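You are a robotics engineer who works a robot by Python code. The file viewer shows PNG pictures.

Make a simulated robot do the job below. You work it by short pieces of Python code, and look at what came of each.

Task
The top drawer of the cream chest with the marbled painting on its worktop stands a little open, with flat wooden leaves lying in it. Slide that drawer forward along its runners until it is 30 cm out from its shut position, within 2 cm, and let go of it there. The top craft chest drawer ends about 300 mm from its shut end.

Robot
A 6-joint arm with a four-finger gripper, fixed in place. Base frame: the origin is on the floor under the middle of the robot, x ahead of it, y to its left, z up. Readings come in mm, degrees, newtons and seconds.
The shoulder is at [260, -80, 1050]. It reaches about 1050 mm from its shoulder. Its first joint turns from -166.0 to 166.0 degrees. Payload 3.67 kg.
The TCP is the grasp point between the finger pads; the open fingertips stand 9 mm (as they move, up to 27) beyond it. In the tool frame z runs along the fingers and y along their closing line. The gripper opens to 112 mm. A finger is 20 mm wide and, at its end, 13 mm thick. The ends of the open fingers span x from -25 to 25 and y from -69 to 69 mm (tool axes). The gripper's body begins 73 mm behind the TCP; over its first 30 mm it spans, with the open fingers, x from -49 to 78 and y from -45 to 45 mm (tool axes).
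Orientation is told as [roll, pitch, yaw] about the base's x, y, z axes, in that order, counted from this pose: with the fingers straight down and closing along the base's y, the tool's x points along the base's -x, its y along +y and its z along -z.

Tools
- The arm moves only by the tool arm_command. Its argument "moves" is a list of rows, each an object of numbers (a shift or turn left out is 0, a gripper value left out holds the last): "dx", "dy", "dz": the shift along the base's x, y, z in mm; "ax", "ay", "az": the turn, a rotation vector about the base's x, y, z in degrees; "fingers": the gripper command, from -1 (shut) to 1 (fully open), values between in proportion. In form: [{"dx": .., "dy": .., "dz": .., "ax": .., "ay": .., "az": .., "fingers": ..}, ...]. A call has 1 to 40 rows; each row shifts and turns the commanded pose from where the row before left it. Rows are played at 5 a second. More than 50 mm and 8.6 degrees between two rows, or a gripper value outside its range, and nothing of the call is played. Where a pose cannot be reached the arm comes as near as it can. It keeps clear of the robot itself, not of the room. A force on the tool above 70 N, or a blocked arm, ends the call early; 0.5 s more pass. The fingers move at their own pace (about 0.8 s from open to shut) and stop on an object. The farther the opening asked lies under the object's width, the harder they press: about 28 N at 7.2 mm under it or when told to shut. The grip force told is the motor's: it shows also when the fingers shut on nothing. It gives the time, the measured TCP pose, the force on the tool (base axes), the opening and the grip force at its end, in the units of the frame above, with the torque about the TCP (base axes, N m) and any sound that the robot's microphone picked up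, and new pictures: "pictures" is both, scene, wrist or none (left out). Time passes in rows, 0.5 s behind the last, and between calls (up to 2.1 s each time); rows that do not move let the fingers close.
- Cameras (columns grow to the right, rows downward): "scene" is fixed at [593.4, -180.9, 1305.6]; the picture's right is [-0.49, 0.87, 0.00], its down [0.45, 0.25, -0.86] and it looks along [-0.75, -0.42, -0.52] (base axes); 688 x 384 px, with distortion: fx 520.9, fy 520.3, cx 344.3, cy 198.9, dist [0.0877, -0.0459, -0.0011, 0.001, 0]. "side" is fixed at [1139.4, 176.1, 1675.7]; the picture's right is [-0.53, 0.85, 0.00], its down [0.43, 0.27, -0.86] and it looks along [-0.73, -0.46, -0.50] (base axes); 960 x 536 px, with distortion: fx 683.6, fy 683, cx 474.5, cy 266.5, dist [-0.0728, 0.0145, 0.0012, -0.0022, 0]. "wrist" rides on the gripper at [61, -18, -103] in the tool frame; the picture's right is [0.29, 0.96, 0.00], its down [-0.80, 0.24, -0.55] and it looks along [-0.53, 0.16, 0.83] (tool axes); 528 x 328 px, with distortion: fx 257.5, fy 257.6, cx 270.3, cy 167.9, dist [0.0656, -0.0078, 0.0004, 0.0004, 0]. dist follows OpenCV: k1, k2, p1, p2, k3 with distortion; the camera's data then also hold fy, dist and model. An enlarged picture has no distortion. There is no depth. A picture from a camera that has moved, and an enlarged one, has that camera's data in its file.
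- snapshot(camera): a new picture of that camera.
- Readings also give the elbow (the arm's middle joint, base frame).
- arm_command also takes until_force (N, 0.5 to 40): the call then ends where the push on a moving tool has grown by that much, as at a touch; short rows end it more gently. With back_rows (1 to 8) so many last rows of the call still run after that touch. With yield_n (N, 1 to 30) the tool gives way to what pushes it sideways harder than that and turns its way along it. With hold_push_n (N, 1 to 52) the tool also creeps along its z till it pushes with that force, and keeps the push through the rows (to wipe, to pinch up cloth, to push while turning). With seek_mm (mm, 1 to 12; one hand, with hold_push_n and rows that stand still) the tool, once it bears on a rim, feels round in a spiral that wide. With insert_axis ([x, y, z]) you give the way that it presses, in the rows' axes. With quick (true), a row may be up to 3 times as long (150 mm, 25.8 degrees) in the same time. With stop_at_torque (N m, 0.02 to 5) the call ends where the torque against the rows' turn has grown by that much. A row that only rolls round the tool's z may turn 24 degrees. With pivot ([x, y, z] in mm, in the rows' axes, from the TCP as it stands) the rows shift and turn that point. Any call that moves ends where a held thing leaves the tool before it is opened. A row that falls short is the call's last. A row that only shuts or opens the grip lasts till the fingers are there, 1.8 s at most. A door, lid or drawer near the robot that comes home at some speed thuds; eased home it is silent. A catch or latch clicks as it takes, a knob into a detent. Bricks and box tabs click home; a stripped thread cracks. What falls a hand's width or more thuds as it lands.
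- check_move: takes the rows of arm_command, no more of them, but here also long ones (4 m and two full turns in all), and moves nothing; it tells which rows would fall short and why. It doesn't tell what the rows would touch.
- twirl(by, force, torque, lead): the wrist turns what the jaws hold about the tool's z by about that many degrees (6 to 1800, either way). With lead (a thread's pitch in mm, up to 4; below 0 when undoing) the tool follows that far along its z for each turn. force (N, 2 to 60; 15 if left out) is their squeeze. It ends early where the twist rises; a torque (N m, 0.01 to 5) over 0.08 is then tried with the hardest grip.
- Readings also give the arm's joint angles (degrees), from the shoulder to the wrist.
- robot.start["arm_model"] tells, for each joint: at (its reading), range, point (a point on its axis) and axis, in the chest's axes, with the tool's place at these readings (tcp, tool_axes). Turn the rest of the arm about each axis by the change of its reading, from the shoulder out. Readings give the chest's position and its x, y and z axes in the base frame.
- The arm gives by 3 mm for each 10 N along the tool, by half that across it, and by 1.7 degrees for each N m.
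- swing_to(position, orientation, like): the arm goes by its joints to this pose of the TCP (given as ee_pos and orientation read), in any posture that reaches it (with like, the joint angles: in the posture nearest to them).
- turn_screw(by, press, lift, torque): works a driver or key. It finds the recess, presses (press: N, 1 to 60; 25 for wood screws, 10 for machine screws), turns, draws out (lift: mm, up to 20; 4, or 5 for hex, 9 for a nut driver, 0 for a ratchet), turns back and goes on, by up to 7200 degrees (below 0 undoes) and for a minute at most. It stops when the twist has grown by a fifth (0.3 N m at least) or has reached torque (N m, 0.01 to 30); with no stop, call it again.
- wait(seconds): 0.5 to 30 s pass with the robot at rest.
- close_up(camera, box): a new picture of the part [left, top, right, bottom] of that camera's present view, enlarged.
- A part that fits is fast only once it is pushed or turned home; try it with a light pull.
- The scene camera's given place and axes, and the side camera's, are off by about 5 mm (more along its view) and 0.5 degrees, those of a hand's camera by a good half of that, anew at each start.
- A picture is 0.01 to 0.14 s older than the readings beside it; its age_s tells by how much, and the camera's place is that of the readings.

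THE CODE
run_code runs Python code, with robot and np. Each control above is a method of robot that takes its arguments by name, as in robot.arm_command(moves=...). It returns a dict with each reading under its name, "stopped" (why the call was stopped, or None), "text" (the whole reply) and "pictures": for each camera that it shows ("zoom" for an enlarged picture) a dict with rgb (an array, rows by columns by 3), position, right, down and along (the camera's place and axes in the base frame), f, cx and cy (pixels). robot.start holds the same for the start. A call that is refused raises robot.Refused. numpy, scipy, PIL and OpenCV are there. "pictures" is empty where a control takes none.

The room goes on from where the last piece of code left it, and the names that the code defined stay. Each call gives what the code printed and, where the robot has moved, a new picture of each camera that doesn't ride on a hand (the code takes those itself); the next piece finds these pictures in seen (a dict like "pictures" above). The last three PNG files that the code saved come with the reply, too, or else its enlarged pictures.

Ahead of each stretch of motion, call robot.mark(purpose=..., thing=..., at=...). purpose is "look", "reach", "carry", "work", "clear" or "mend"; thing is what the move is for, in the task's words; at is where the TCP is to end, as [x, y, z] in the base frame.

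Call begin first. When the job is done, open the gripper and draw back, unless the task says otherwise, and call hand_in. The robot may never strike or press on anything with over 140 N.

Request:
begin()

```text
The code runs in /workdir/runs/start0.
clock: 0.0
ee_pos: [-15.6, -453.2, 1041.8]
orientation: [0.1, 0.0, -0.2]
ft_force: [0.4, 0.3, -0.5]
moment: [-0.03, 0.02, -0.01]
gripper_width: 112.1
grip_force: 0.1
joint angles: [118.9, 11.1, 0.0, 113.0, 0.3, 55.7, -118.9]
elbow: [201.1, -188.3, 1458.1]
chest position: [263.4, -6.3, 1049.6]
chest axes: [[1.0, -0.0002, -0.0038], [0.0002, 1.0, 0.0061], [0.0038, -0.0061, 1.0]]
at 0 s; pictures: scene, side
```

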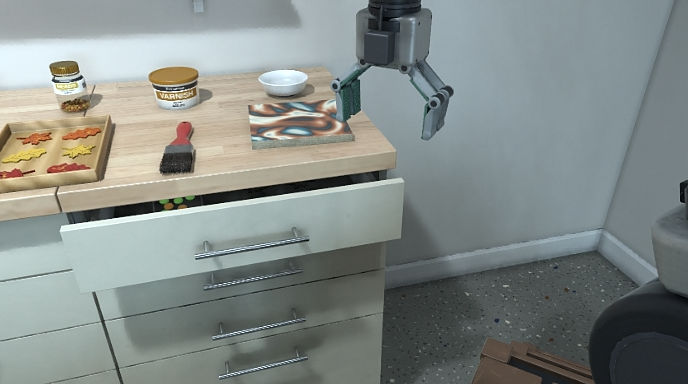

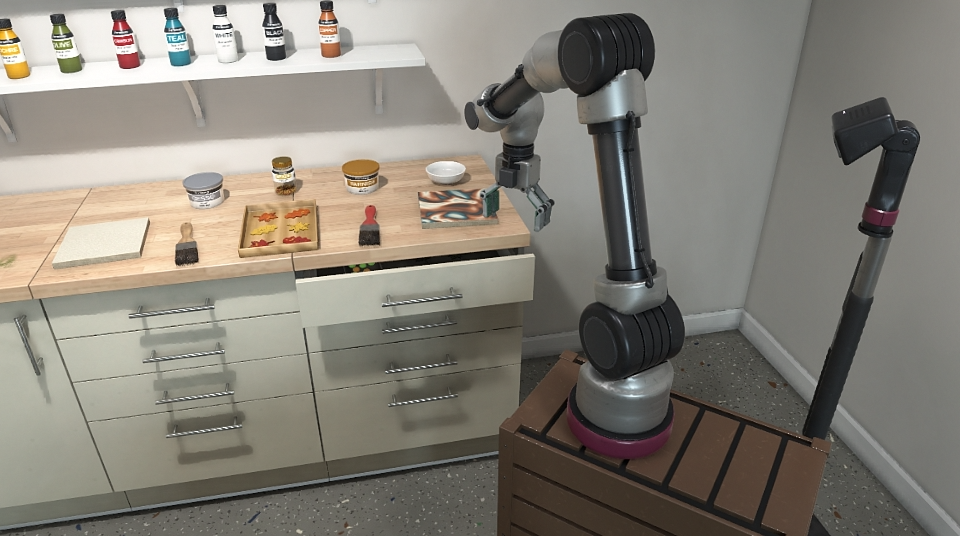

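```python
import numpy as np, cv2
from PIL import Image
print(robot.start.keys())
print(robot.start['arm_model'])
for k,v in robot.start['pictures'].items():
    print(k,{a:b for a,b in v.items() if a!='rgb'})
z1=robot.close_up(camera='scene',box=[180,205,330,305])
z2=robot.close_up(camera='side',box=[360,265,500,355])
w=robot.snapshot(camera='wrist')
print(z1['text'])
print({a:b for a,b in z1['pictures']['zoom'].items() if a!='rgb'}, z1['pictures']['zoom']['rgb'].shape)
Image.fromarray(z1['pictures']['zoom']['rgb']).save('z1.png')
Image.fromarray(z2['pictures']['zoom']['rgb']).save('z2.png')
Image.fromarray(w['pictures']['wrist']['rgb']).save('w.png')
```

```text
dict_keys(['stopped', 'text', 'clock', 'ee_pos', 'orientation', 'ft_force', 'moment', 'gripper_width', 'grip_force', 'joint angles', 'elbow', 'chest position', 'chest axes', 'pictures', 'arm_model'])
{'at': [118.85, 11.13, 0.0, 112.98, 0.25, 55.67, -118.94], 'range': [[-164.0, 164.0], [-84.0, 118.0], [0.0, 0.0], [2.0, 147.0], [-164.0, 164.0], [-115.0, 115.0], [-172.0, 172.0]], 'point': [[-3.5, -74.5, -148.8], [-4.0, -73.6, 1.2], [-16.4, -94.3, 126.1], [-64.1, -177.2, 409.9], [-122.8, -284.4, 376.0], [-284.8, -437.2, 232.7], [-284.4, -438.0, 162.7]], 'axis': [[0.0038, -0.0061, -1.0], [0.8759, -0.4825, 0.0063], [0.0, 0.0, 0.0], [0.8759, -0.4825, 0.0063], [-0.3974, -0.7285, -0.558], [0.8746, -0.4847, 0.0099], [0.0052, -0.0111, -0.9999]], 'slides': [False, False, False, False, False, False, False], 'tcp': [-283.5, -439.8, -3.8], 'tool_axes': [[-1.0, 0.0009, -0.0053], [0.0009, 0.9999, -0.0111], [0.0052, -0.0111, -0.9999]]}
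scene {'position': array([ 593.4, -180.9, 1305.6]), 'right': array([-0.4853,  0.8743,  0.    ]), 'down': array([ 0.4506,  0.2501, -0.8569]), 'along': array([-0.7493, -0.4159, -0.5154]), 'f': 520.9, 'cx': 344.3, 'cy': 198.9, 'fy': 520.3, 'dist': array([ 0.0877, -0.0459, -0.0011,  0.001 ,  0.    ]), 'model': 'radial', 'age_s': 0.033}
wrist {'position': array([ -76.7, -470.9, 1144.2]), 'right': array([-0.2865,  0.9581,  0.0021]), 'down': array([0.7978, 0.2375, 0.5542]), 'along': array([ 0.5304,  0.1604, -0.8324]), 'f': 257.5, 'cx': 270.3, 'cy': 167.9, 'fy': 257.6, 'dist': array([ 0.0656, -0.0078,  0.0004,  0.0004,  0.    ]), 'model': 'radial', 'age_s': 0.043}
side {'position': array([1139.4,  176.1, 1675.7]), 'right': array([-0.532 ,  0.8467,  0.    ]), 'down': array([ 0.4251,  0.2671, -0.8648]), 'along': array([-0.7323, -0.4601, -0.502 ]), 'f': 683.6, 'cx': 474.5, 'cy': 266.5, 'fy': 683.0, 'dist': array([-0.0728,  0.0145,  0.0012, -0.0022,  0.    ]), 'model': 'radial', 'age_s': 0.02}
3.83 times; it has an f, cx and cy of its own
{'position': array([ 593.4, -180.9, 1305.6]), 'right': array([-0.4853,  0.8743,  0.    ]), 'down': array([ 0.4506,  0.2501, -0.8569]), 'along': array([-0.7493, -0.4159, -0.5154]), 'f': 1994.6, 'cx': 683.5, 'cy': -23.4, 'age_s': 0.033} (382, 688, 3)
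at 0 s; pictures: z1.png, z2.png, w.png
```

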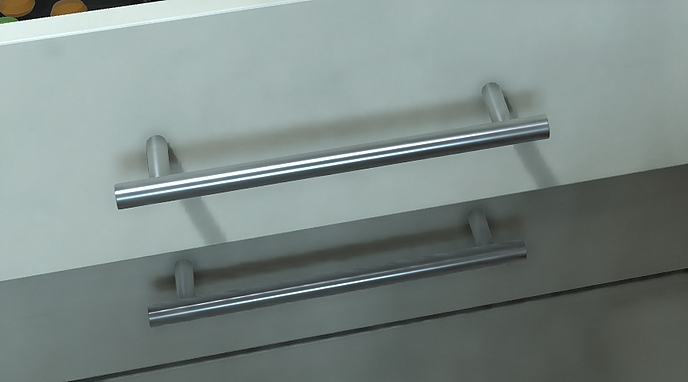

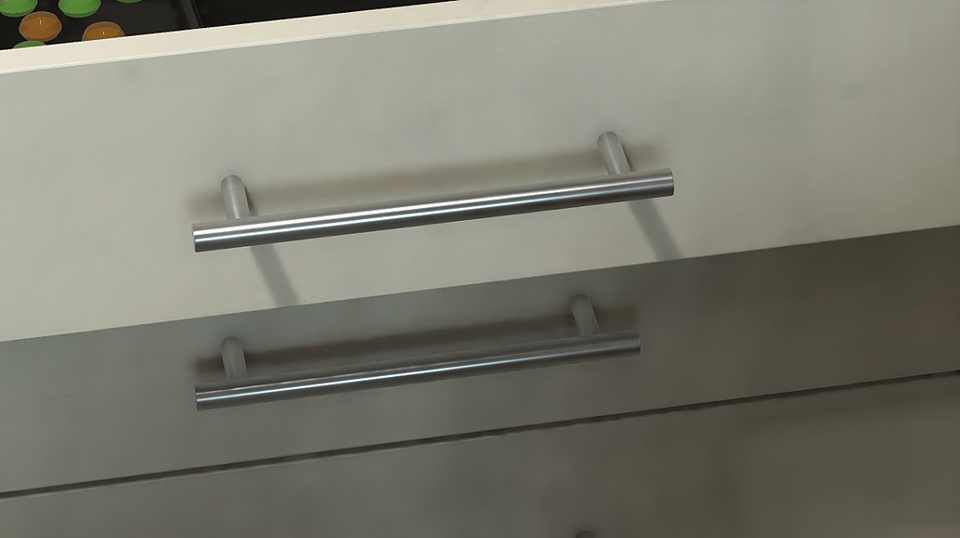

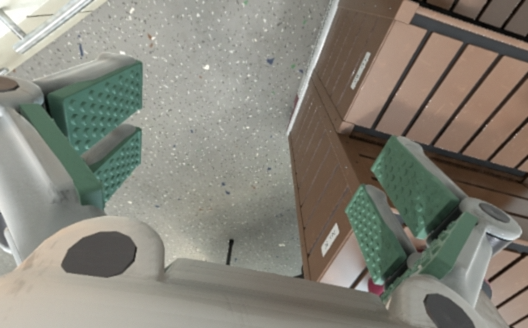

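```python
Z={}
def zoom(name,cam,box):
    r=robot.close_up(camera=cam,box=box); p=r['pictures']['zoom']; Z[name]=p
    Image.fromarray(p['rgb']).save(name+'.png'); print(name,p['f'],p['cx'],p['cy'],p['rgb'].shape); return p
Z['z1']=z1['pictures']['zoom']; Z['z2']=z2['pictures']['zoom']
zoom('wa','wrist',[0,0,160,100])
zoom('sa','scene',[40,150,440,384])
zoom('da','side',[270,230,570,500])
```

```text
wa 861.1 869.3 542.9 (328, 528, 3)
sa 858.5 510.6 80.2 (382, 688, 3)
da 1344.6 588.2 72.4 (538, 960, 3)
at 0 s; pictures: wa.png, sa.png, da.png
```

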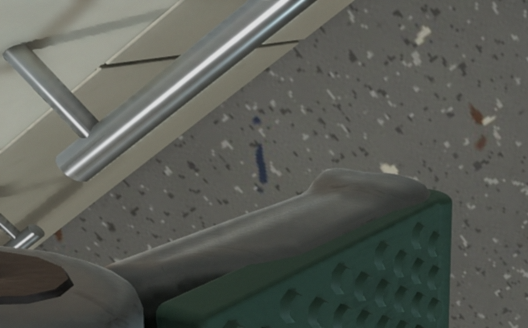

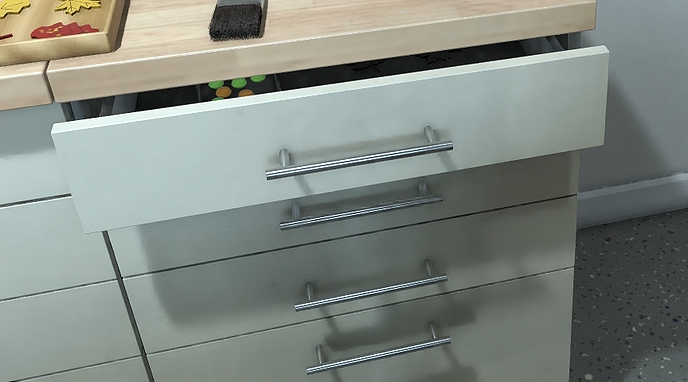

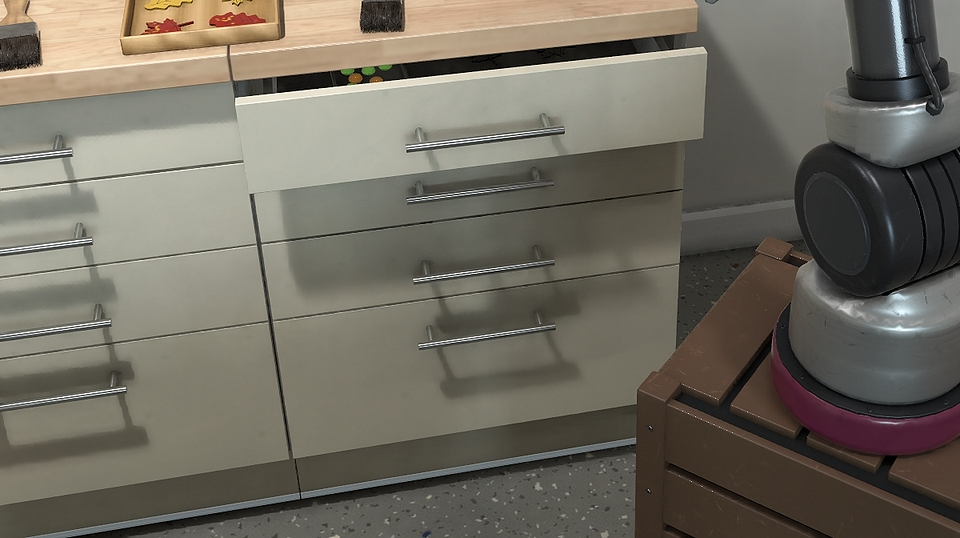

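```python
def ray(p,u,v):
    if 'dist' in p:
        K=np.array([[p['f'],0,p['cx']],[0,p['fy'],p['cy']],[0,0,1]])
        x,y=cv2.undistortPoints(np.array([[[u,v]]],float),K,np.array(p['dist']))[0,0]
    else: x,y=(u-p['cx'])/p['f'],(v-p['cy'])/p['f']
    d=x*np.array(p['right'])+y*np.array(p['down'])+np.array(p['along'])
    return np.array(p['position'],float),d/np.linalg.norm(d)
def tri(rs):
    A=sum(np.eye(3)-np.outer(d,d) for o,d in rs); b=sum((np.eye(3)-np.outer(d,d))@o for o,d in rs)
    X=np.linalg.solve(A,b); return X.round(1),[round(float(np.linalg.norm(np.cross(X-o,d))),1) for o,d in rs]
def atz(r,z): o,d=r; return o+d*(z-o[2])/d[2]
L=tri([ray(Z['z1'],116,197),ray(Z['z2'],194,238),ray(Z['wa'],68,167)]);print(L)
print(tri([ray(Z['z1'],116,197),ray(Z['z2'],194,238)]))
print(tri([ray(Z['z1'],549,126),ray(Z['z2'],673,182)]))
print('post',tri([ray(Z['z1'],156,145),ray(Z['z2'],232,185),ray(Z['wa'],14,52)]))
z=L[0][2]
print(atz(ray(Z['z1'],116,197),z),atz(ray(Z['z1'],549,126),z))
print(atz(ray(Z['z2'],194,238),z),atz(ray(Z['z2'],673,182),z))
zoom('sl','scene',[40,200,160,330])
zoom('sr','scene',[330,155,450,285])
zoom('sh','scene',[190,295,330,384])
```

```text
(array([  81.8, -760.7,  757.7]), [6.2, 5.0, 7.9])
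(array([ 118.2, -721.1,  790.7]), [1.7, 1.7])
(array([  24. , -559.5,  822.7]), [1.5, 1.5])
post (array([  42.2, -772.2,  757.8]), [6.3, 4.9, 7.7])
[  89.19404408 -752.98735543  757.7       ] [ -52.09676087 -612.08823819  757.7       ]
[  78.44853967 -757.03811343  757.7       ] [ -61.61717172 -614.1340586   757.7       ]
sl 1549.5 1055.6 -3.5 (382, 688, 3)
sr 1532.9 210.1 129.0 (382, 688, 3)
sh 2258.5 706.4 -414.0 (382, 688, 3)
at 0 s; pictures: sl.png, sr.png, sh.png
```

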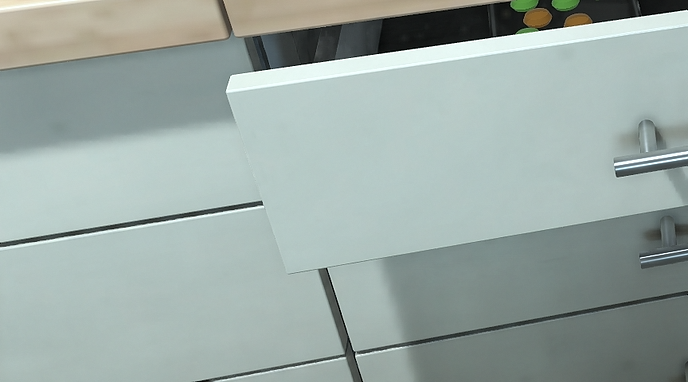

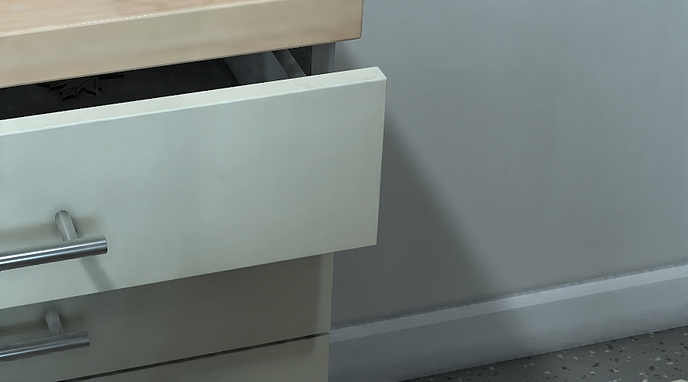

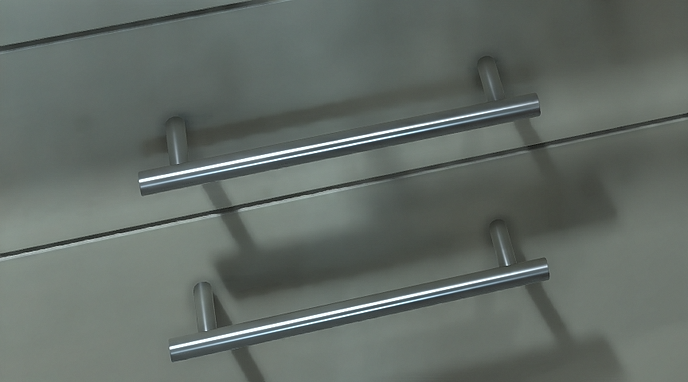

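```python
zoom('dl','side',[270,260,420,400])
zoom('dr','side',[440,240,560,380])
zoom('dh','side',[360,345,500,420])
```

```text
dl 2604.0 975.6 25.1 (538, 960, 3)
dr 2615.1 381.8 101.7 (538, 960, 3)
dh 4669.8 784.5 -526.7 (538, 960, 3)
at 0 s; pictures: dl.png, dr.png, dh.png
```

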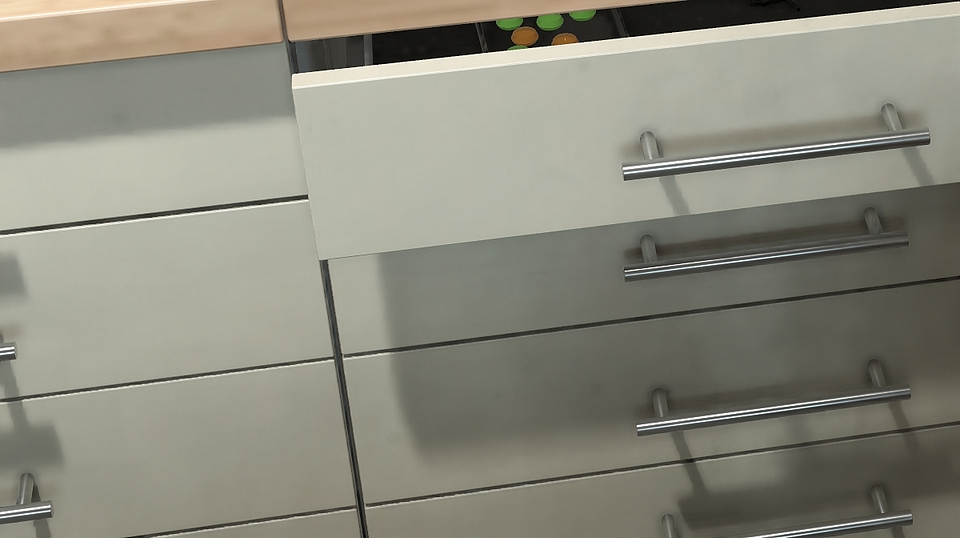

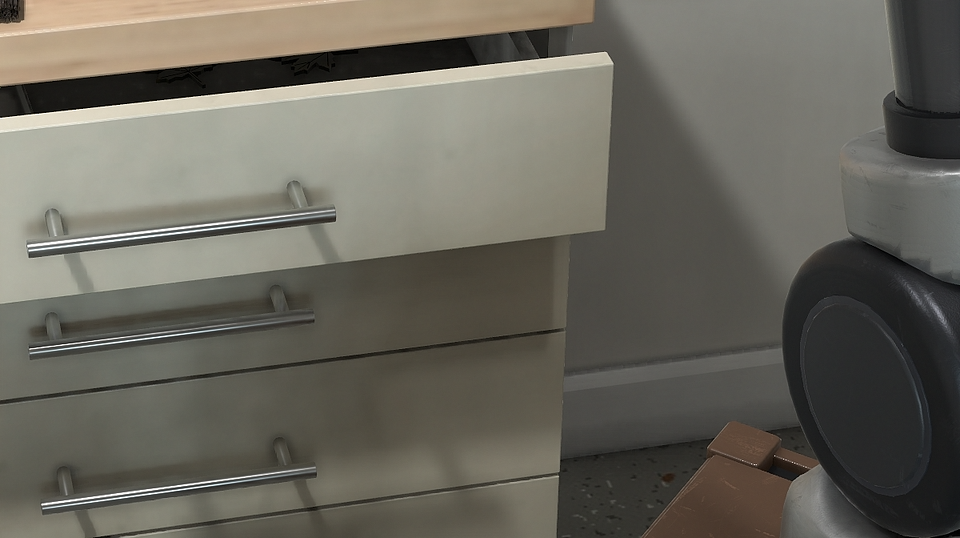

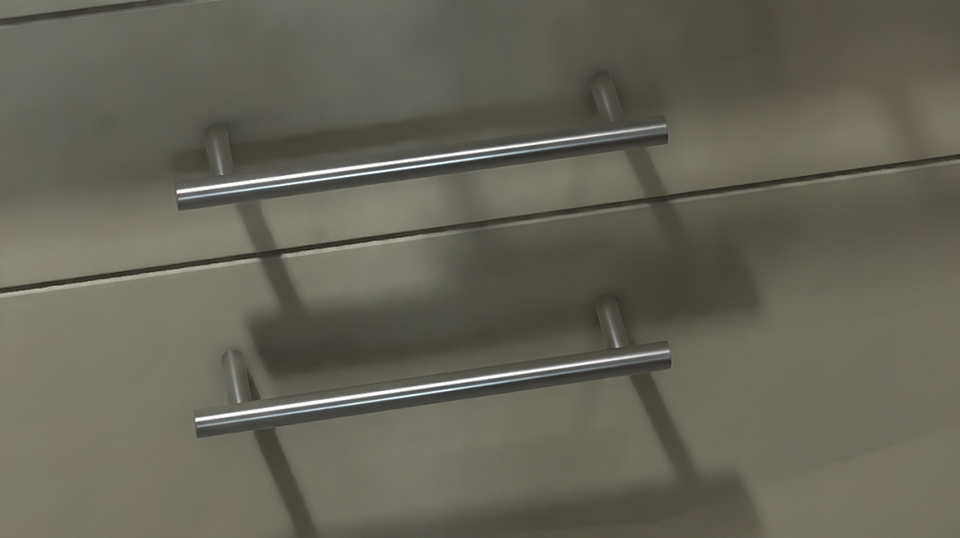

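```python
from scipy.optimize import least_squares
from scipy.spatial.transform import Rotation as R
camof={'z1':'scene','sl':'scene','sr':'scene','sh':'scene','sa':'scene','z2':'side','dl':'side','dr':'side','dh':'side','da':'side','wa':'w0'}
P0=dict(x0=-70,y0=-770,yaw=45,s=80,W=298,hl=100,hp=80,ho=35,z1=760,z2=620,z3=480,z4=340,zt=830,zb=690,z23=550,z34=410)
# point: lambda m -> (t,n,z)
def H(i,sg,s='s'): return lambda m:(sg*m['hl'],m['ho']+(m[s] if i==1 else 0),m['z%d'%i])
def PB(i,sg,s='s'): return lambda m:(sg*m['hp'],(m[s] if i==1 else 0),m['z%d'%i])
def C(sg,z,s='s'): return lambda m:(sg*m['W'],m[s] if s else 0,m[z])
obs=[('z1',116,197,H(1,-1)),('z1',548,126,H(1,1)),('z1',149,317,H(2,-1)),('z1',526,249,H(2,1)),
('z1',156,145,PB(1,-1)),('z1',491,92,PB(1,1)),('z1',184,268,PB(2,-1)),('z1',477,218,PB(2,1)),
('z2',194,238,H(1,-1)),('z2',673,182,H(1,1)),('z2',196,398,H(2,-1)),('z2',640,342,H(2,1)),
('z2',232,186,PB(1,-1)),('z2',609,142,PB(1,1)),('z2',232,347,PB(2,-1)),('z2',581,303,PB(2,1)),
('sh',139,184,H(3,-1)),('sh',539,104,H(3,1)),('sh',170,351,H(4,-1)),('sh',548,268,H(4,1)),
('sh',176,127,PB(3,-1)),('sh',487,66,PB(3,1)),('sh',203,291,PB(4,-1)),('sh',499,229,PB(4,1)),
('dh',177,196,H(3,-1)),('dh',667,130,H(3,1)),('dh',195,424,H(4,-1)),('dh',670,355,H(4,1)),
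('dh',216,135,PB(3,-1)),('dh',602,84,PB(3,1)),('dh',233,361,PB(4,-1)),('dh',607,307,PB(4,1)),
('sl',226,92,C(-1,'zt')),('sl',288,274,C(-1,'zb')),('sr',386,79,C(1,'zt')),('sr',376,245,C(1,'zb')),
('dl',292,89,C(-1,'zt')),('dl',319,260,C(-1,'zb')),('dr',613,65,C(1,'zt')),('dr',605,230,C(1,'zb')),
('sl',355,355,C(-1,'z23',None)),('sr',329,335,C(1,'z23',None)),('dl',343,358,C(-1,'z23',None)),('dr',565,332,C(1,'z23',None)),
('dl',366,507,C(-1,'z34',None)),('dr',559,476,C(1,'z34',None)),
('wa',68,167,H(1,-1)),('wa',14,52,PB(1,-1))]
def world(m,q):
    a=np.radians(m['yaw']); n=np.array([np.cos(a),np.sin(a),0]); t=np.array([-np.sin(a),np.cos(a),0])
    return np.array([m['x0'],m['y0'],0])+q[0]*t+q[1]*n+np.array([0,0,q[2]])
def proj(p,X,e=np.zeros(6)):
    M=np.array([p['right'],p['down'],p['along']],float)
    c=R.from_rotvec(np.radians(e[3:])).apply(M@(X-np.array(p['position']))-e[:3])
    return np.array([p['f']*c[0]/c[2]+p['cx'],p['f']*c[1]/c[2]+p['cy']])
def fit(obs,P0,show=True):
    keys=list(P0); cams=sorted({camof[o[0]] for o in obs})
    sig={c:(np.array([5,5,8,.5,.5,.5]) if c in('scene','side') else np.array([3,3,4,.35,.35,.35])) for c in cams}
    def un(x): return dict(zip(keys,x)),{c:x[len(keys)+6*i:len(keys)+6*i+6] for i,c in enumerate(cams)}
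    def res(x):
        m,E=un(x); r=[]
        for im,u,v,f in obs: r+=list((proj(Z[im],world(m,f(m)),E[camof[im]])-[u,v])/1.5)
        for c in cams: r+=list(E[c]/sig[c])
        return np.array(r)
    so=least_squares(res,np.r_[[P0[k] for k in keys],np.zeros(6*len(cams))].astype(float))
    m,E=un(so.x); sd=np.sqrt(np.diag(np.linalg.pinv(so.jac.T@so.jac)))
    if show:
        print({k:(round(m[k],1),round(s,1)) for k,s in zip(keys,sd)}); print({c:E[c].round(2) for c in E})
        rr=so.fun[:2*len(obs)].reshape(-1,2)*1.5; print('rms',np.sqrt((rr**2).mean()),[(o[:3],r.round(1)) for o,r in zip(obs,rr) if np.abs(r).max()>2.5])
    return m,E
m,E=fit(obs,P0)
print('handle centre',world(m,(0,m['s']+m['ho'],m['z1'])))
print('end',world(m,(0,300+m['ho'],m['z1'])))
```

```text
{'x0': (np.float64(-69.9), np.float64(4.6)), 'y0': (np.float64(-775.5), np.float64(6.3)), 'yaw': (np.float64(45.0), np.float64(0.3)), 's': (np.float64(79.7), np.float64(1.9)), 'W': (np.float64(297.5), np.float64(1.9)), 'hl': (np.float64(100.2), np.float64(0.7)), 'hp': (np.float64(80.2), np.float64(0.5)), 'ho': (np.float64(35.9), np.float64(0.4)), 'z1': (np.float64(760.2), np.float64(6.1)), 'z2': (np.float64(624.6), np.float64(6.9)), 'z3': (np.float64(488.7), np.float64(7.7)), 'z4': (np.float64(369.3), np.float64(8.6)), 'zt': (np.float64(827.2), np.float64(5.8)), 'zb': (np.float64(696.4), np.float64(6.5)), 'z23': (np.float64(557.4), np.float64(7.3)), 'z34': (np.float64(421.8), np.float64(8.3))}
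{'scene': array([-1.11, -2.61,  0.61, -0.34,  0.21, -0.14]), 'side': array([-1.27, -0.44, -1.17, -0.1 ,  0.25,  0.23]), 'w0': array([ 0.93, -0.31,  1.73,  0.03, -0.14, -0.08])}
rms 0.5363096307983028 []
handle centre [  11.85500012 -693.77882542  760.18097611]
end [ 167.622542   -537.96649948  760.18097611]
at 0 s; pictures: none, as the robot has not moved
```

```python
AM=robot.start['arm_model']; CP=np.array(robot.start['chest position']); CA=np.array(robot.start['chest axes']).T
def fk(q,pts=False):
    Rm=np.eye(3); T=np.zeros(3); out=[]
    for i in range(7):
        ax=np.array(AM['axis'][i]); p=np.array(AM['point'][i]); out.append(CP+CA@(Rm@p+T))
        if not ax.any(): continue
        Ri=R.from_rotvec(ax/np.linalg.norm(ax)*np.radians(q[i]-AM['at'][i])).as_matrix()
        T=T+Rm@(p-Ri@p); Rm=Rm@Ri
    P=CP+CA@(Rm@np.array(AM['tcp'])+T); A=CA@Rm@np.array(AM['tool_axes']).T
    return (P,A,out) if pts else (P,A)
R0=np.diag([-1.,1,-1])
def rot(o): return R.from_euler('xyz',o,degrees=True).as_matrix()@R0
def rpy(A): return R.from_matrix(A@R0.T).as_euler('xyz',degrees=True)
q0=np.array(robot.start['joint angles']); print(fk(q0)[0],rpy(fk(q0)[1]))
idx=[0,1,3,4,5,6]
def ik(P,A,q):
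    def f(x):
        qq=np.zeros(7); qq[idx]=x; p,a=fk(qq)
        return np.r_[p-P,300*R.from_matrix(a@A.T).as_rotvec()]
    so=least_squares(f,np.array(q)[idx],method='lm'); qq=np.zeros(7); qq[idx]=so.x; return qq
a=np.radians(m['yaw']); n=np.array([np.cos(a),np.sin(a),0]); t=np.array([-np.sin(a),np.cos(a),0]); up=np.array([0,0,1.])
def tool(phi,sg=1):
    z=-n*np.cos(np.radians(phi))-up*np.sin(np.radians(phi)); x=sg*t; return np.array([x,np.cross(z,x),z]).T
Hc=world(m,(0,m['s']+m['ho'],m['z1']))
np.set_printoptions(suppress=True,precision=1,linewidth=160)
for phi in (20,30,40,50):
  A=tool(phi)
  for seed in ([104,50,0,113,-50,-40,-60],[104,50,0,113,130,40,-240]):
    q=seed; print('phi',phi,rpy(A))
    for d,b in((0,100),(0,10),(110,10),(220,10),(220,60)):
        q=ik(Hc+d*n-b*A[:,2],A,q); print('  ',d,b,q,fk(q,True)[2][5],fk(q,True)[2][3])
# crate corners
S=robot.start['pictures']
print('crate',tri([ray(S['side'],561,353),ray(S['scene'],486,338),ray(S['wrist'],341,132)]))
for zz in (700,750,800):
    print(zz,[atz(ray(S['side'],*p),zz) for p in((561,353),(500,427),(828,443))],atz(ray(S['scene'],486,338),zz))
```

```text
[ -20.2276427  -445.59740625 1044.26669974] [-0.28896023 -0.12920385 -0.18045996]
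phi 20 [-70.   0. -45.]
   0 100 [ 86.9  56.4   0.  119.7  49.2 -67.5 -93.1] [ 235.4 -470.1  875.3] [ 279.7 -454.8 1251.3]
   0 10 [ 94.3  61.8   0.  107.4  43.9 -62.  -97.9] [ 175.6 -529.9  844.5] [ 229.8 -471.4 1215.4]
   110 10 [ 84.1  61.1   0.  120.1  50.5 -70.7 -89. ] [ 253.3 -452.1  844.5] [ 299.1 -468.4 1220.2]
   220 10 [ 70.1  62.7   0.  128.6  61.7 -75.1 -79.4] [ 331.1 -374.3  844.5] [ 393.8 -451.4 1209.2]
   220 60 [ 62.9  60.8   0.  132.4  68.1 -74.5 -76.9] [ 364.3 -341.1  861.7] [ 437.  -426.7 1222.2]
phi 20 [-70.   0. -45.]
   0 100 [ 102.2   55.3    0.   133.8  211.4   77.8 -264.9] [ 235.4 -470.2  875.3] [ 180.9 -443.  1258.6]
   0 10 [ 108.3   60.9    0.   120.2  206.5   71.  -269.5] [ 175.6 -530.   844.5] [ 136.9 -450.  1221.8]
   110 10 [  99.9   59.9    0.   134.6  213.1   82.1 -261.6] [ 253.4 -452.2  844.5] [ 193.  -461.2 1228. ]
   220 10 [  85.5   61.1    0.   145.9  225.6   88.4 -249.7] [ 331.2 -374.4  844.5] [ 290.2 -469.3 1220.1]
   220 60 [  76.5   58.9    0.   151.1  233.3   87.1 -244.8] [ 364.4 -341.2  861.6] [ 348.7 -453.1 1235. ]
phi 30 [-60.   0. -45.]
   0 100 [  89.7   48.8    0.   119.6   51.1  -52.2 -100.4] [ 217.8 -487.6  928.5] [ 260.9 -425.3 1299.5]
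   0 10 [  96.    57.     0.   107.1   46.8  -48.3 -103.3] [ 162.7 -542.8  883.5] [ 219.5 -455.1 1247.9]
   110 10 [ 86.3  55.2   0.  121.   50.5 -57.5 -93.4] [ 240.5 -465.   883.5] [ 283.5 -450.1 1259.5]
   220 10 [ 72.6  55.9   0.  130.7  59.2 -63.3 -83.4] [ 318.3 -387.2  883.5] [ 370.7 -436.6 1254.7]
   220 60 [ 66.3  52.2   0.  135.1  65.  -62.9 -82.3] [ 348.9 -356.6  908.5] [ 403.8 -409.2 1278.6]
phi 30 [-60.   0. -45.]
   0 100 [ 104.2   47.7    0.   133.8  210.4   61.3 -269.1] [ 217.9 -487.7  928.5] [ 176.  -409.9 1306.3]
   0 10 [ 109.3   56.     0.   120.3  206.7   56.7 -271.9] [ 162.8 -542.8  883.5] [ 135.8 -432.8 1254.2]
   110 10 [ 101.6   54.1    0.   135.2  210.9   67.8 -264.5] [ 240.6 -465.   883.5] [ 185.3 -439.2 1266.7]
   220 10 [  88.9   54.5    0.   147.1  220.1   75.9 -254.1] [ 318.3 -387.2  883.5] [ 266.6 -448.1 1264.2]
   220 60 [  81.5   50.5    0.   152.7  226.    75.1 -250.9] [ 348.9 -356.6  908.5] [ 311.  -428.5 1289.4]
phi 40 [-50.   0. -45.]
   0 100 [  93.9   42.8    0.   116.1   58.6  -36.2 -113.6] [ 194.1 -511.4  976.5] [ 237.9 -396.7 1334.2]
   0 10 [  98.7   53.2    0.   104.4   54.3  -33.9 -113.8] [ 145.3 -560.2  918.7] [ 204.5 -439.2 1272.4]
   110 10 [  89.2   50.1    0.   119.8   53.   -43.4 -100.5] [ 223.1 -482.4  918.7] [ 263.9 -430.9 1291.5]
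   220 10 [ 76.3  49.6   0.  131.1  58.1 -50.4 -89.1] [ 300.8 -404.6  918.7] [ 341.8 -419.  1294.4]
   220 60 [ 71.3  44.1   0.  135.6  63.9 -49.9 -90.3] [ 327.9 -377.5  950.8] [ 363.  -386.7 1326.9]
phi 40 [-50.   0. -45.]
   0 100 [ 106.3   41.6    0.   131.5  211.9   44.1 -274.7] [ 194.1 -511.5  976.5] [ 171.7 -378.9 1340.7]
   0 10 [ 110.4   52.2    0.   118.9  208.4   42.  -275.5] [ 145.4 -560.3  918.7] [ 133.9 -416.7 1278.8]
   110 10 [ 103.6   49.     0.   134.2  210.    52.8 -267.9] [ 223.1 -482.5  918.7] [ 177.6 -416.4 1298.3]
   220 10 [  92.5   48.3    0.   146.9  215.9   61.8 -258.5] [ 300.9 -404.7  918.7] [ 244.  -422.7 1302.7]
   220 60 [  86.9   42.5    0.   152.5  220.8   60.7 -257.3] [ 328.  -377.6  950.8] [ 276.5 -395.3 1336.1]
phi 50 [-40.  -0. -45.]
   0 100 [ 100.4   39.2    0.   109.5   81.7  -21.6 -143.2] [ 164.7 -540.8 1018. ] [ 205.4 -373.9 1353.8]
   0 10 [ 103.2   50.8    0.    99.1   75.5  -20.5 -139.2] [ 123.8 -581.7  949. ] [ 178.5 -424.2 1287.6]
   110 10 [  93.4   46.3    0.   116.3   61.7  -29.  -114.1] [ 201.6 -503.9  949. ] [ 239.7 -413.7 1314.1]
   220 10 [ 81.   44.4   0.  129.5  60.4 -36.7 -98.2] [ 279.4 -426.1  949.1] [ 310.  -401.4 1325.1]
   220 60 [  77.8   37.5    0.   133.5   67.4  -35.8 -103. ] [ 302.1 -403.4  987.4] [ 320.5 -363.2 1362.4]
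phi 50 [-40.  -0. -45.]
   0 100 [ 108.2   37.8    0.   127.5  218.8   27.6 -284.3] [ 164.8 -540.8 1018. ] [ 168.3 -357.  1360.7]
   0 10 [ 111.4   49.6    0.   116.3  213.7   27.5 -282.2] [ 123.9 -581.8  949.1] [ 131.7 -404.6 1294.6]
   110 10 [ 105.7   45.2    0.   131.9  211.1   37.5 -272.3] [ 201.6 -504.   949.1] [ 170.3 -396.7 1320.7]
   220 10 [  96.2   43.1    0.   145.2  213.5   46.7 -262.8] [ 279.4 -426.2  949.1] [ 224.6 -397.1 1332.4]
   220 60 [  92.    35.9    0.   150.4  218.4   44.8 -263.8] [ 302.1 -403.4  987.4] [ 249.4 -360.9 1370.3]
crate (array([  55.5, -287.5,  776.5]), [8.0, 25.1, 25.6])
700 [array([ -50.2, -332.2,  700. ]), array([ 238.2, -328.8,  700. ]), array([-65.3, 257. , 700. ])] [ -27.4 -274.6  700. ]
750 [array([  10.8, -306.2,  750. ]), array([ 284.3, -302.9,  750. ]), array([ -3.5, 252.9, 750. ])] [  23.9 -266.8  750. ]
800 [array([  71.8, -280.1,  800. ]), array([ 330.5, -277.1,  800. ]), array([ 58.2, 248.7, 800. ])] [  75.2 -259.1  800. ]
at 0 s; pictures: none, as the robot has not moved
```

```python
A=tool(30); Ppre=Hc-110*A[:,2]
qpre=ik(Ppre,A,[90,48,0,119,51,-52,-100]); print(Ppre,qpre,rpy(A))
O=np.array([m['x0'],m['y0'],0])
def loc(X): return np.array([(X-O)@t,(X-O)@n,X[2]])
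for s in np.linspace(0,1,11):
    P,B=fk(q0+(qpre-q0)*s)
    print(round(s,1),loc(P),loc(P+B@[0,69,9]),loc(P+B@[0,-69,9]),rpy(B))
```

```text
[  79.2 -626.4  815.2] [  88.9   47.9    0.   120.9   51.7  -52.6 -100.2] [-60.   0. -45.]
0.0 [ 198.2  268.5 1044.3] [ 246.7  317.4 1034.9] [ 149.5  219.5 1035.6] [-0.3 -0.1 -0.2]
0.1 [ 149.   245.2 1007.5] [194.2 294.9 989.4] [ 102.   193.9 1007.8] [-7.7 -0.9 -2.5]
0.2 [103.8 226.4 974.4] [144.1 276.8 948.5] [ 60.2 172.8 983. ] [-14.5  -1.8  -5.6]
0.3 [ 64.3 211.6 944.4] [ 98.6 262.4 911.5] [ 25.7 156.  960.4] [-20.8  -2.7  -9.6]
0.4 [ 31.9 200.4 916.8] [ 59.5 251.1 878. ] [ -0.7 143.3 939.6] [-26.6  -3.5 -14.1]
0.5 [  7.5 192.6 891.6] [ 28.3 242.3 847.6] [-18.4 134.8 920.5] [-32.  -4. -19.]
0.6 [ -8.6 188.3 868.9] [  5.6 236.  820.2] [-27.7 130.9 903.2] [-37.1  -4.1 -24.3]
0.7 [-16.6 187.8 849. ] [ -8.1 232.1 796. ] [-29.1 132.  888.6] [-42.3  -3.8 -29.7]
0.8 [-16.9 191.2 832.7] [-12.9 230.9 775.7] [-23.8 138.5 877.6] [-47.7  -3.  -35. ]
0.9 [-10.9 198.8 821.1] [ -9.8 232.7 760.3] [-13.5 150.6 871.3] [-53.5  -1.7 -40.2]
1.0 [  0.  210.9 815.2] [  0.  237.6 750.9] [ -0.  168.6 870.4] [-60.   0. -45.]
at 0 s; pictures: none, as the robot has not moved
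```

```python
robot.mark(purpose='reach',thing='handle of the top drawer',at=[float(x) for x in Hc-8*A[:,2]])
r=robot.swing_to(position=[float(x) for x in Ppre],orientation=[float(x) for x in rpy(A)],like=[float(x) for x in qpre])
print(r['text'])
w1=robot.snapshot(camera='wrist')['pictures']['wrist']
Image.fromarray(w1['rgb']).resize((1056,656),Image.LANCZOS).save('w1.png')
```

```text
clock: 3.4
ee_pos: [79.6, -626.8, 815.8]
orientation: [-59.8, 0.1, -44.7]
ft_force: [0.5, 0.2, -0.5]
moment: [-0.01, 0.01, 0.02]
gripper_width: 112.1
grip_force: 0.1
joint angles: [89.5, 47.0, 0.0, 122.1, 50.4, -52.6, -99.3]
elbow: [264.2, -418.6, 1307.3]
chest position: [263.6, -6.8, 1049.6]
chest axes: [[1.0, 0.0001, -0.004], [0.0, 1.0, 0.0067], [0.004, -0.0067, 1.0]]
at 3 s; pictures: scene, side, w1.png
```

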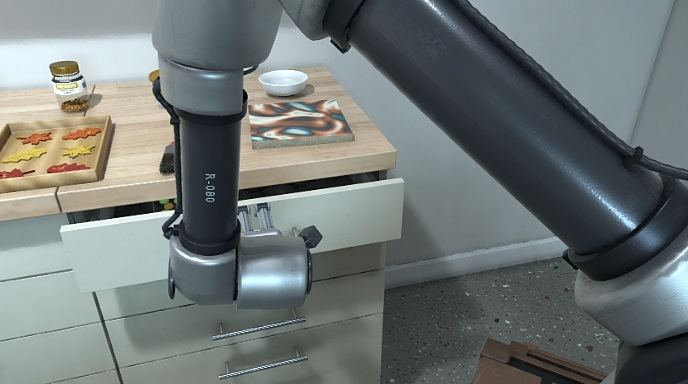

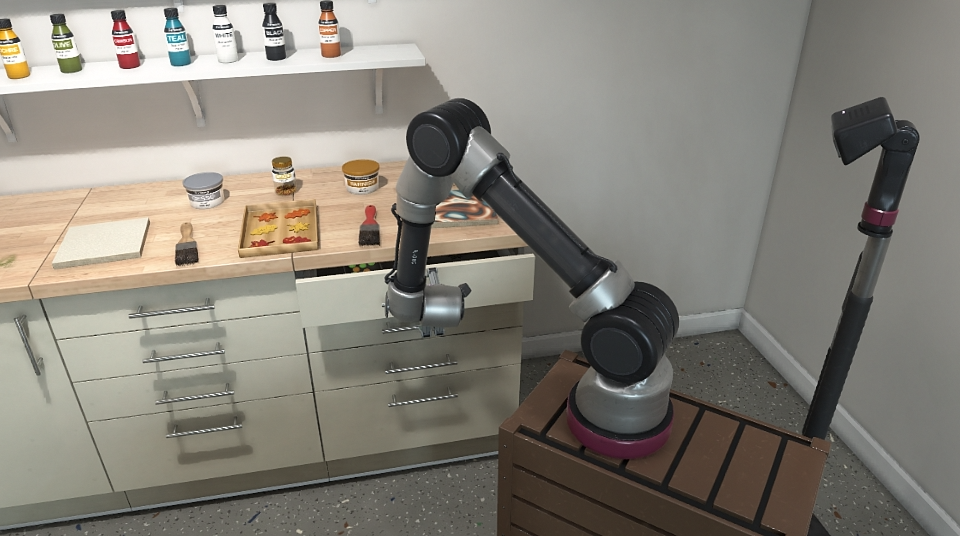

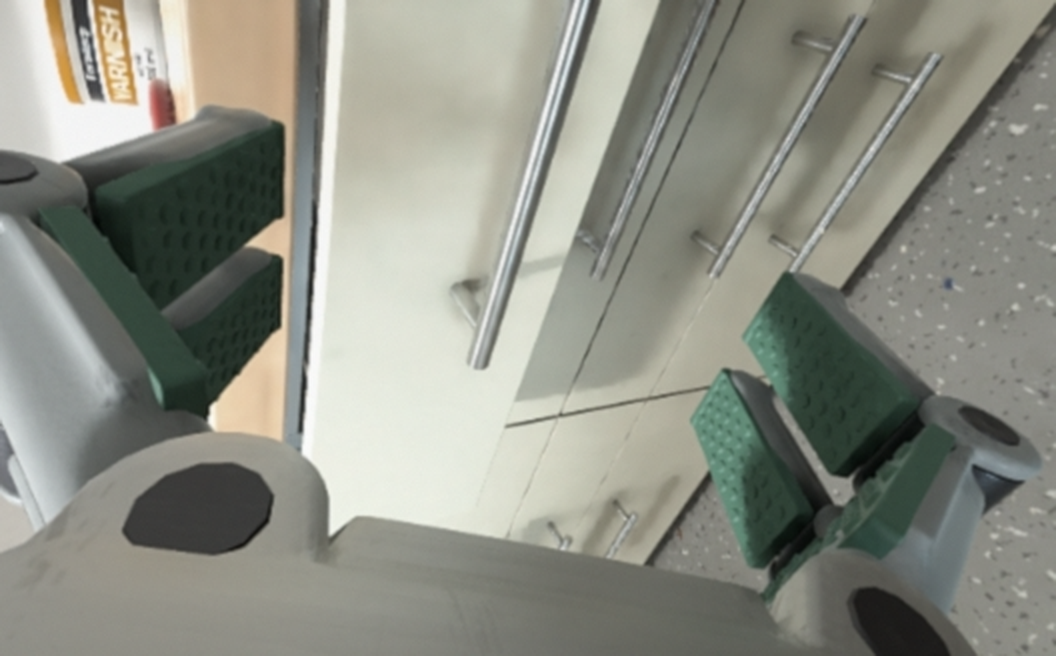

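```python
zoom('wb','wrist',[200,95,380,205])
zoom('wc','wrist',[260,0,480,140])
for k in ('wb','wc'):
    Image.fromarray(Z[k]['rgb']).resize((1056,656),Image.LANCZOS).save(k+'.png')
    for nm,f in [('H%d%+d'%(i,s),H(i,s)) for i in(1,2,3,4) for s in(-1,1)]+[('P%d%+d'%(i,s),PB(i,s)) for i in(1,2,3,4) for s in(-1,1)]:
        uv=proj(Z[k],world(m,f(m)))*2
        if 0<uv[0]<1056 and 0<uv[1]<656: print(k,nm,uv)
```

```text
wb 762.5 207.1 216.6 (328, 528, 3)
wc 617.7 34.1 392.9 (328, 528, 3)
wb H1-1 [245.7 512.3]
wb H2-1 [588.4 263.8]
wb H3-1 [927.  261.4]
wb P1-1 [190.9 301.7]
wb P2-1 [540.4 126.7]
wb P3-1 [877.9 146. ]
wc H2-1 [209.3 648.6]
wc H3-1 [483.6 646.6]
wc H3+1 [808.1  60. ]
wc H4-1 [660.2 645.4]
wc H4+1 [978.2 149.8]
wc P2-1 [170.4 537.5]
wc P3-1 [443.9 553.1]
wc P3+1 [672.6 103.8]
wc P4-1 [621.3 563.3]
wc P4+1 [849.9 180.8]
at 3 s; pictures: wb.png, wc.png
```

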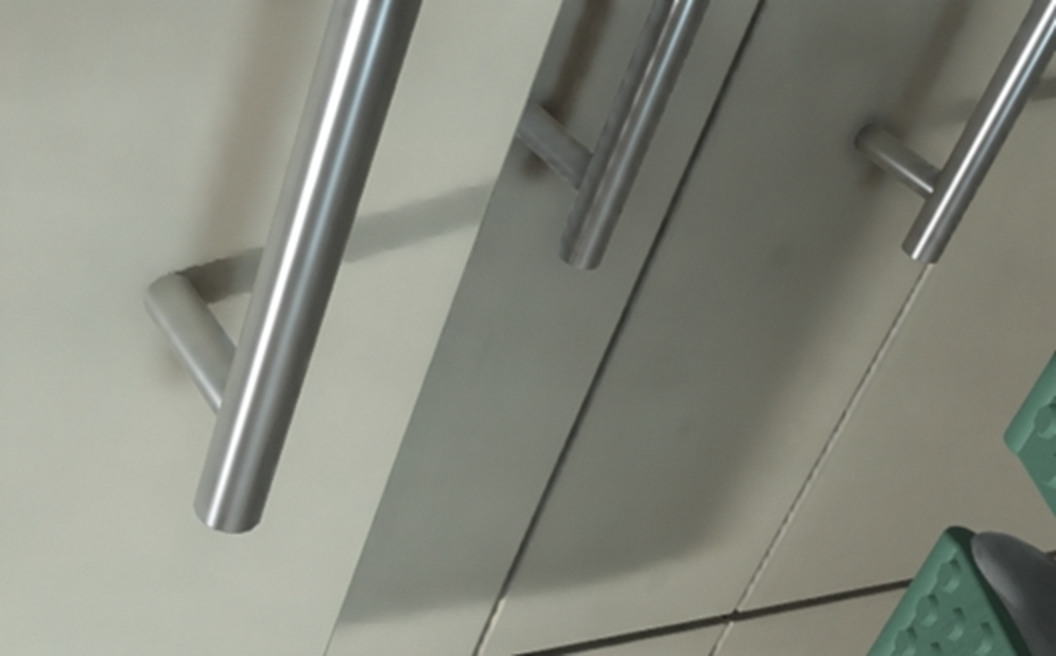

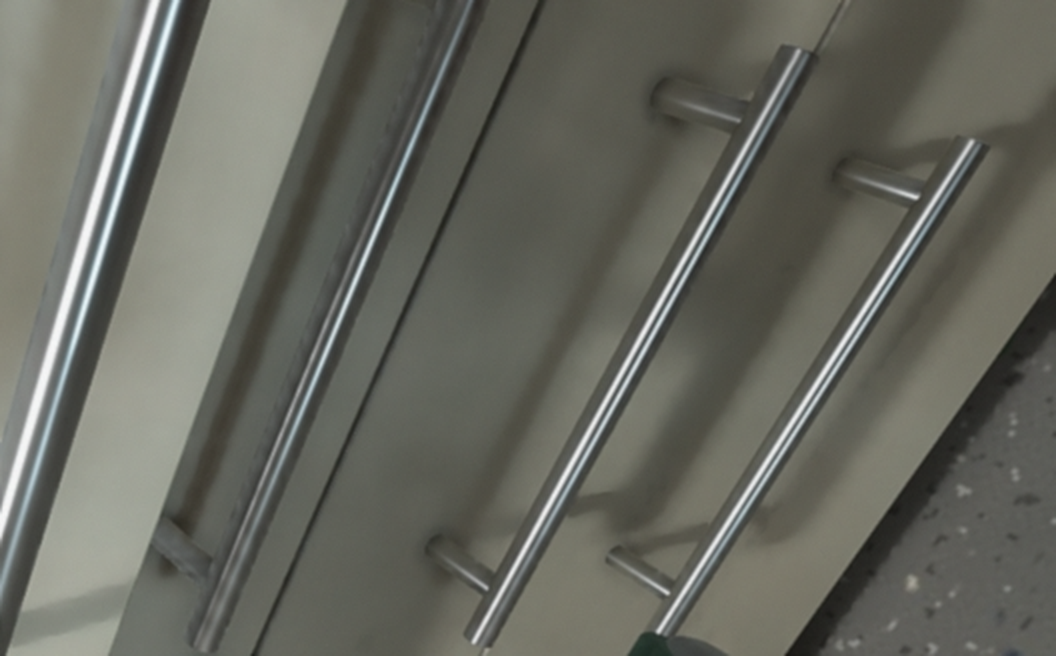

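```python
camof.update(wb='w0',wc='w0')
h=lambda k,u,v,f:(k,(u-.5)/2,(v-.5)/2,f)
obs2=obs+[h('wb',228,512,H(1,-1)),h('wb',170,294,PB(1,-1)),h('wb',579,259,H(2,-1)),h('wb',919,255,H(3,-1)),h('wb',868,139,PB(3,-1)),
h('wc',798,50,H(3,1)),h('wc',972,142,H(4,1)),h('wc',663,96,PB(3,1)),h('wc',844,174,PB(4,1)),h('wc',615,556,PB(4,-1)),h('wc',435,546,PB(3,-1)),h('wc',477,641,H(3,-1))]
m,E=fit(obs2,m)
a=np.radians(m['yaw']); n=np.array([np.cos(a),np.sin(a),0]); t=np.array([-np.sin(a),np.cos(a),0]); O=np.array([m['x0'],m['y0'],0])
Hc=world(m,(0,m['s']+m['ho'],m['z1'])); print(Hc)
```

```text
{'x0': (np.float64(-70.5), np.float64(3.5)), 'y0': (np.float64(-775.5), np.float64(2.2)), 'yaw': (np.float64(45.0), np.float64(0.2)), 's': (np.float64(80.4), np.float64(1.3)), 'W': (np.float64(297.2), np.float64(1.4)), 'hl': (np.float64(100.2), np.float64(0.5)), 'hp': (np.float64(80.0), np.float64(0.4)), 'ho': (np.float64(36.1), np.float64(0.3)), 'z1': (np.float64(762.1), np.float64(2.5)), 'z2': (np.float64(626.1), np.float64(2.9)), 'z3': (np.float64(490.6), np.float64(3.3)), 'z4': (np.float64(371.3), np.float64(3.8)), 'zt': (np.float64(829.0), np.float64(2.5)), 'zb': (np.float64(698.4), np.float64(2.7)), 'z23': (np.float64(559.1), np.float64(3.2)), 'z34': (np.float64(423.6), np.float64(3.8))}
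{'scene': array([-0.8, -3.1,  0.7, -0.4,  0.2, -0.2]), 'side': array([-0.7, -0.6, -0.2, -0.1,  0.3,  0.2]), 'w0': array([ 1.5,  0.3,  1. ,  0.1, -0.1, -0.1])}
rms 0.568815798688443 []
[  11.9 -693.1  762.1]
at 3 s; pictures: none, as the robot has not moved
```

```python
A=tool(30); G=Hc-9*A[:,2]
def rows(D,N,rv=np.zeros(3),fingers=None):
    s=np.linspace(0,1,N+1); s=(1-np.cos(np.pi*s))/2; out=[]
    for d in np.diff(s):
        row=dict(zip(('dx','dy','dz','ax','ay','az'),[float(x) for x in np.r_[D*d,rv*d]]))
        if fingers is not None: row['fingers']=fingers
        out.append(row)
    return out
rv=np.degrees(R.from_matrix(A@rot(r['orientation']).T).as_rotvec())
ap=rows(G-np.array(r['ee_pos']),9,rv,-0.4)
print(robot.check_move(moves=ap+rows(220*n,12)+rows(-70*A[:,2],4))['text'])
robot.mark(purpose='reach',thing='handle of the top drawer',at=[float(x) for x in G])
r=robot.arm_command(moves=ap+[{'fingers':-1}],pictures='wrist'); print(r['text'],G)
Image.fromarray(r['pictures']['wrist']['rgb']).resize((1056,656),Image.LANCZOS).save('w2.png')
```

```text
every row is in reach
clock: 6.3
ee_pos: [16.9, -686.3, 764.0]
orientation: [-60.1, 0.0, -45.2]
ft_force: [2.3, 1.8, 0.1]
moment: [0.02, -0.11, 0.09]
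gripper_width: 11.0
grip_force: 28.0
joint angles: [96.6, 56.3, 0.0, 108.6, 45.6, -48.9, -102.0]
elbow: [217.3, -451.7, 1253.2]
joints allow a turn about the tool's z of: [270.0, -70.0]
chest position: [264.1, -7.3, 1049.3]
chest axes: [[1.0, 0.0, -0.004], [0.0, 1.0, 0.0071], [0.004, -0.0071, 1.0]] [  17.4 -687.6  766.6]
at 6 s; pictures: scene, side, w2.png
```

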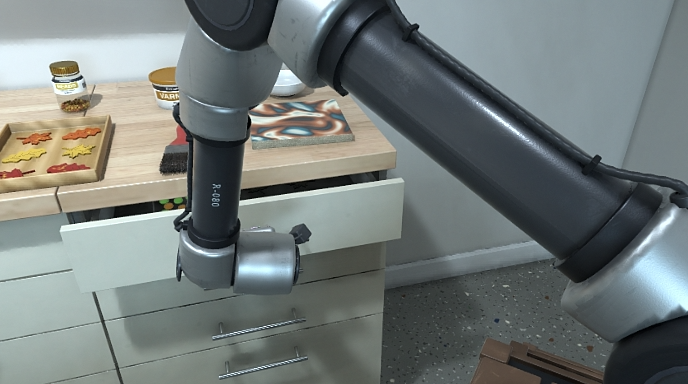

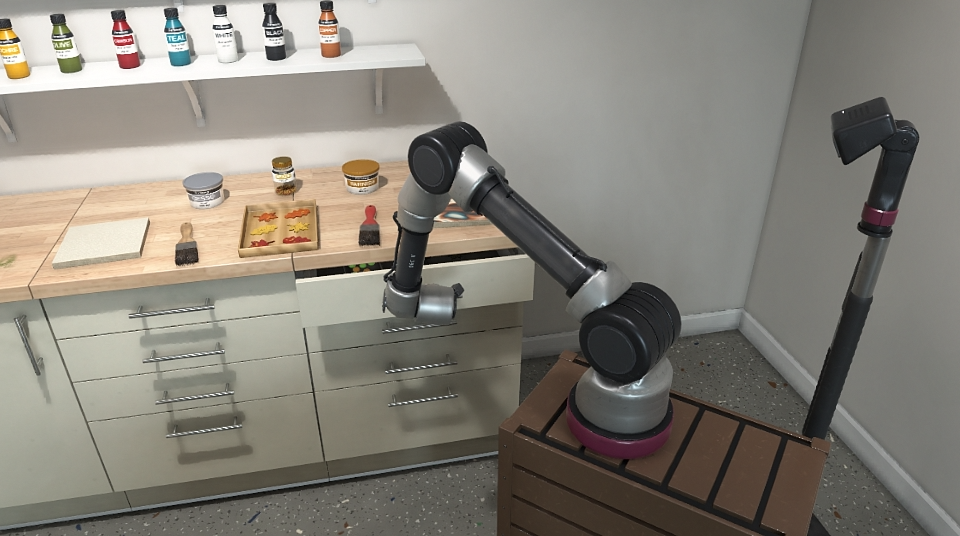

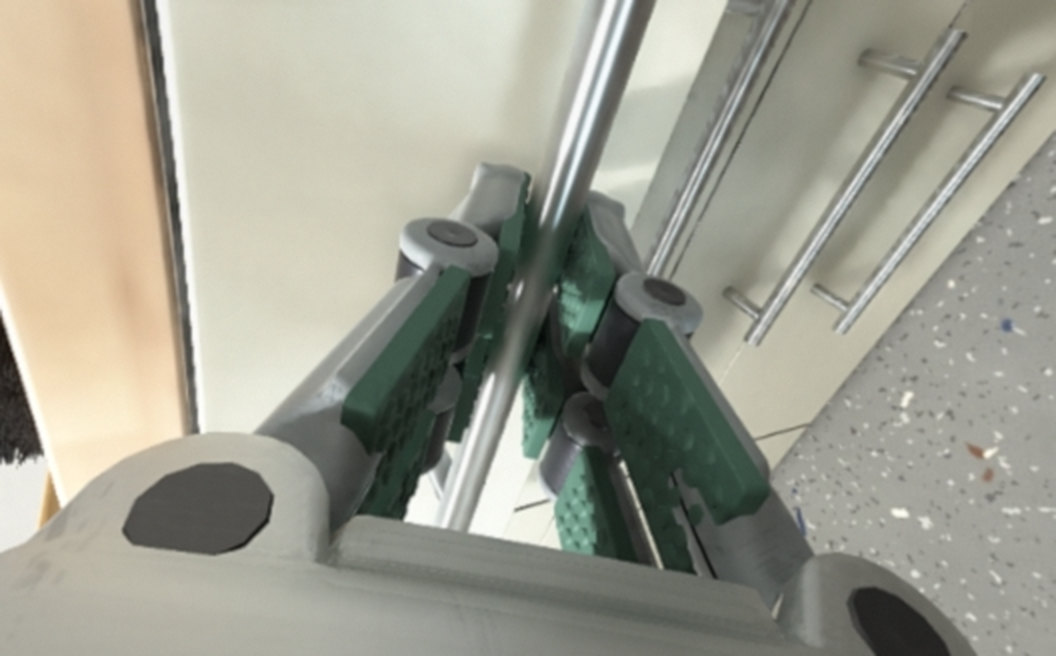

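```python
Pg=np.array(r['ee_pos']); D=(300-m['s'])*n
robot.mark(purpose='work',thing='top drawer',at=[float(x) for x in Pg+D])
r=robot.arm_command(moves=rows(D,16),pictures='wrist'); print(r['text'],(np.array(r['ee_pos'])-Pg)@n)
Image.fromarray(r['pictures']['wrist']['rgb']).resize((1056,656),Image.LANCZOS).save('w3.png')
zoom('e1','side',[280,240,600,420])
```

```text
clock: 9.8
ee_pos: [170.6, -532.6, 765.8]
orientation: [-60.4, 0.1, -45.2]
ft_force: [-6.3, 2.4, 0.0]
moment: [-0.02, -0.09, 0.2]
gripper_width: 11.0
grip_force: 27.8
joint angles: [73.2, 55.7, 0.0, 131.9, 58.4, -64.2, -82.1]
elbow: [369.0, -436.4, 1255.3]
joints allow a turn about the tool's z of: [250.0, -90.0]
chest position: [264.1, -6.9, 1049.2]
chest axes: [[1.0, 0.0, -0.0041], [0.0, 1.0, 0.0066], [0.0041, -0.0066, 1.0]] 217.36462453642054
e1 2025.8 582.6 79.1 (538, 960, 3)
at 10 s; pictures: scene, side, w3.png, e1.png
```

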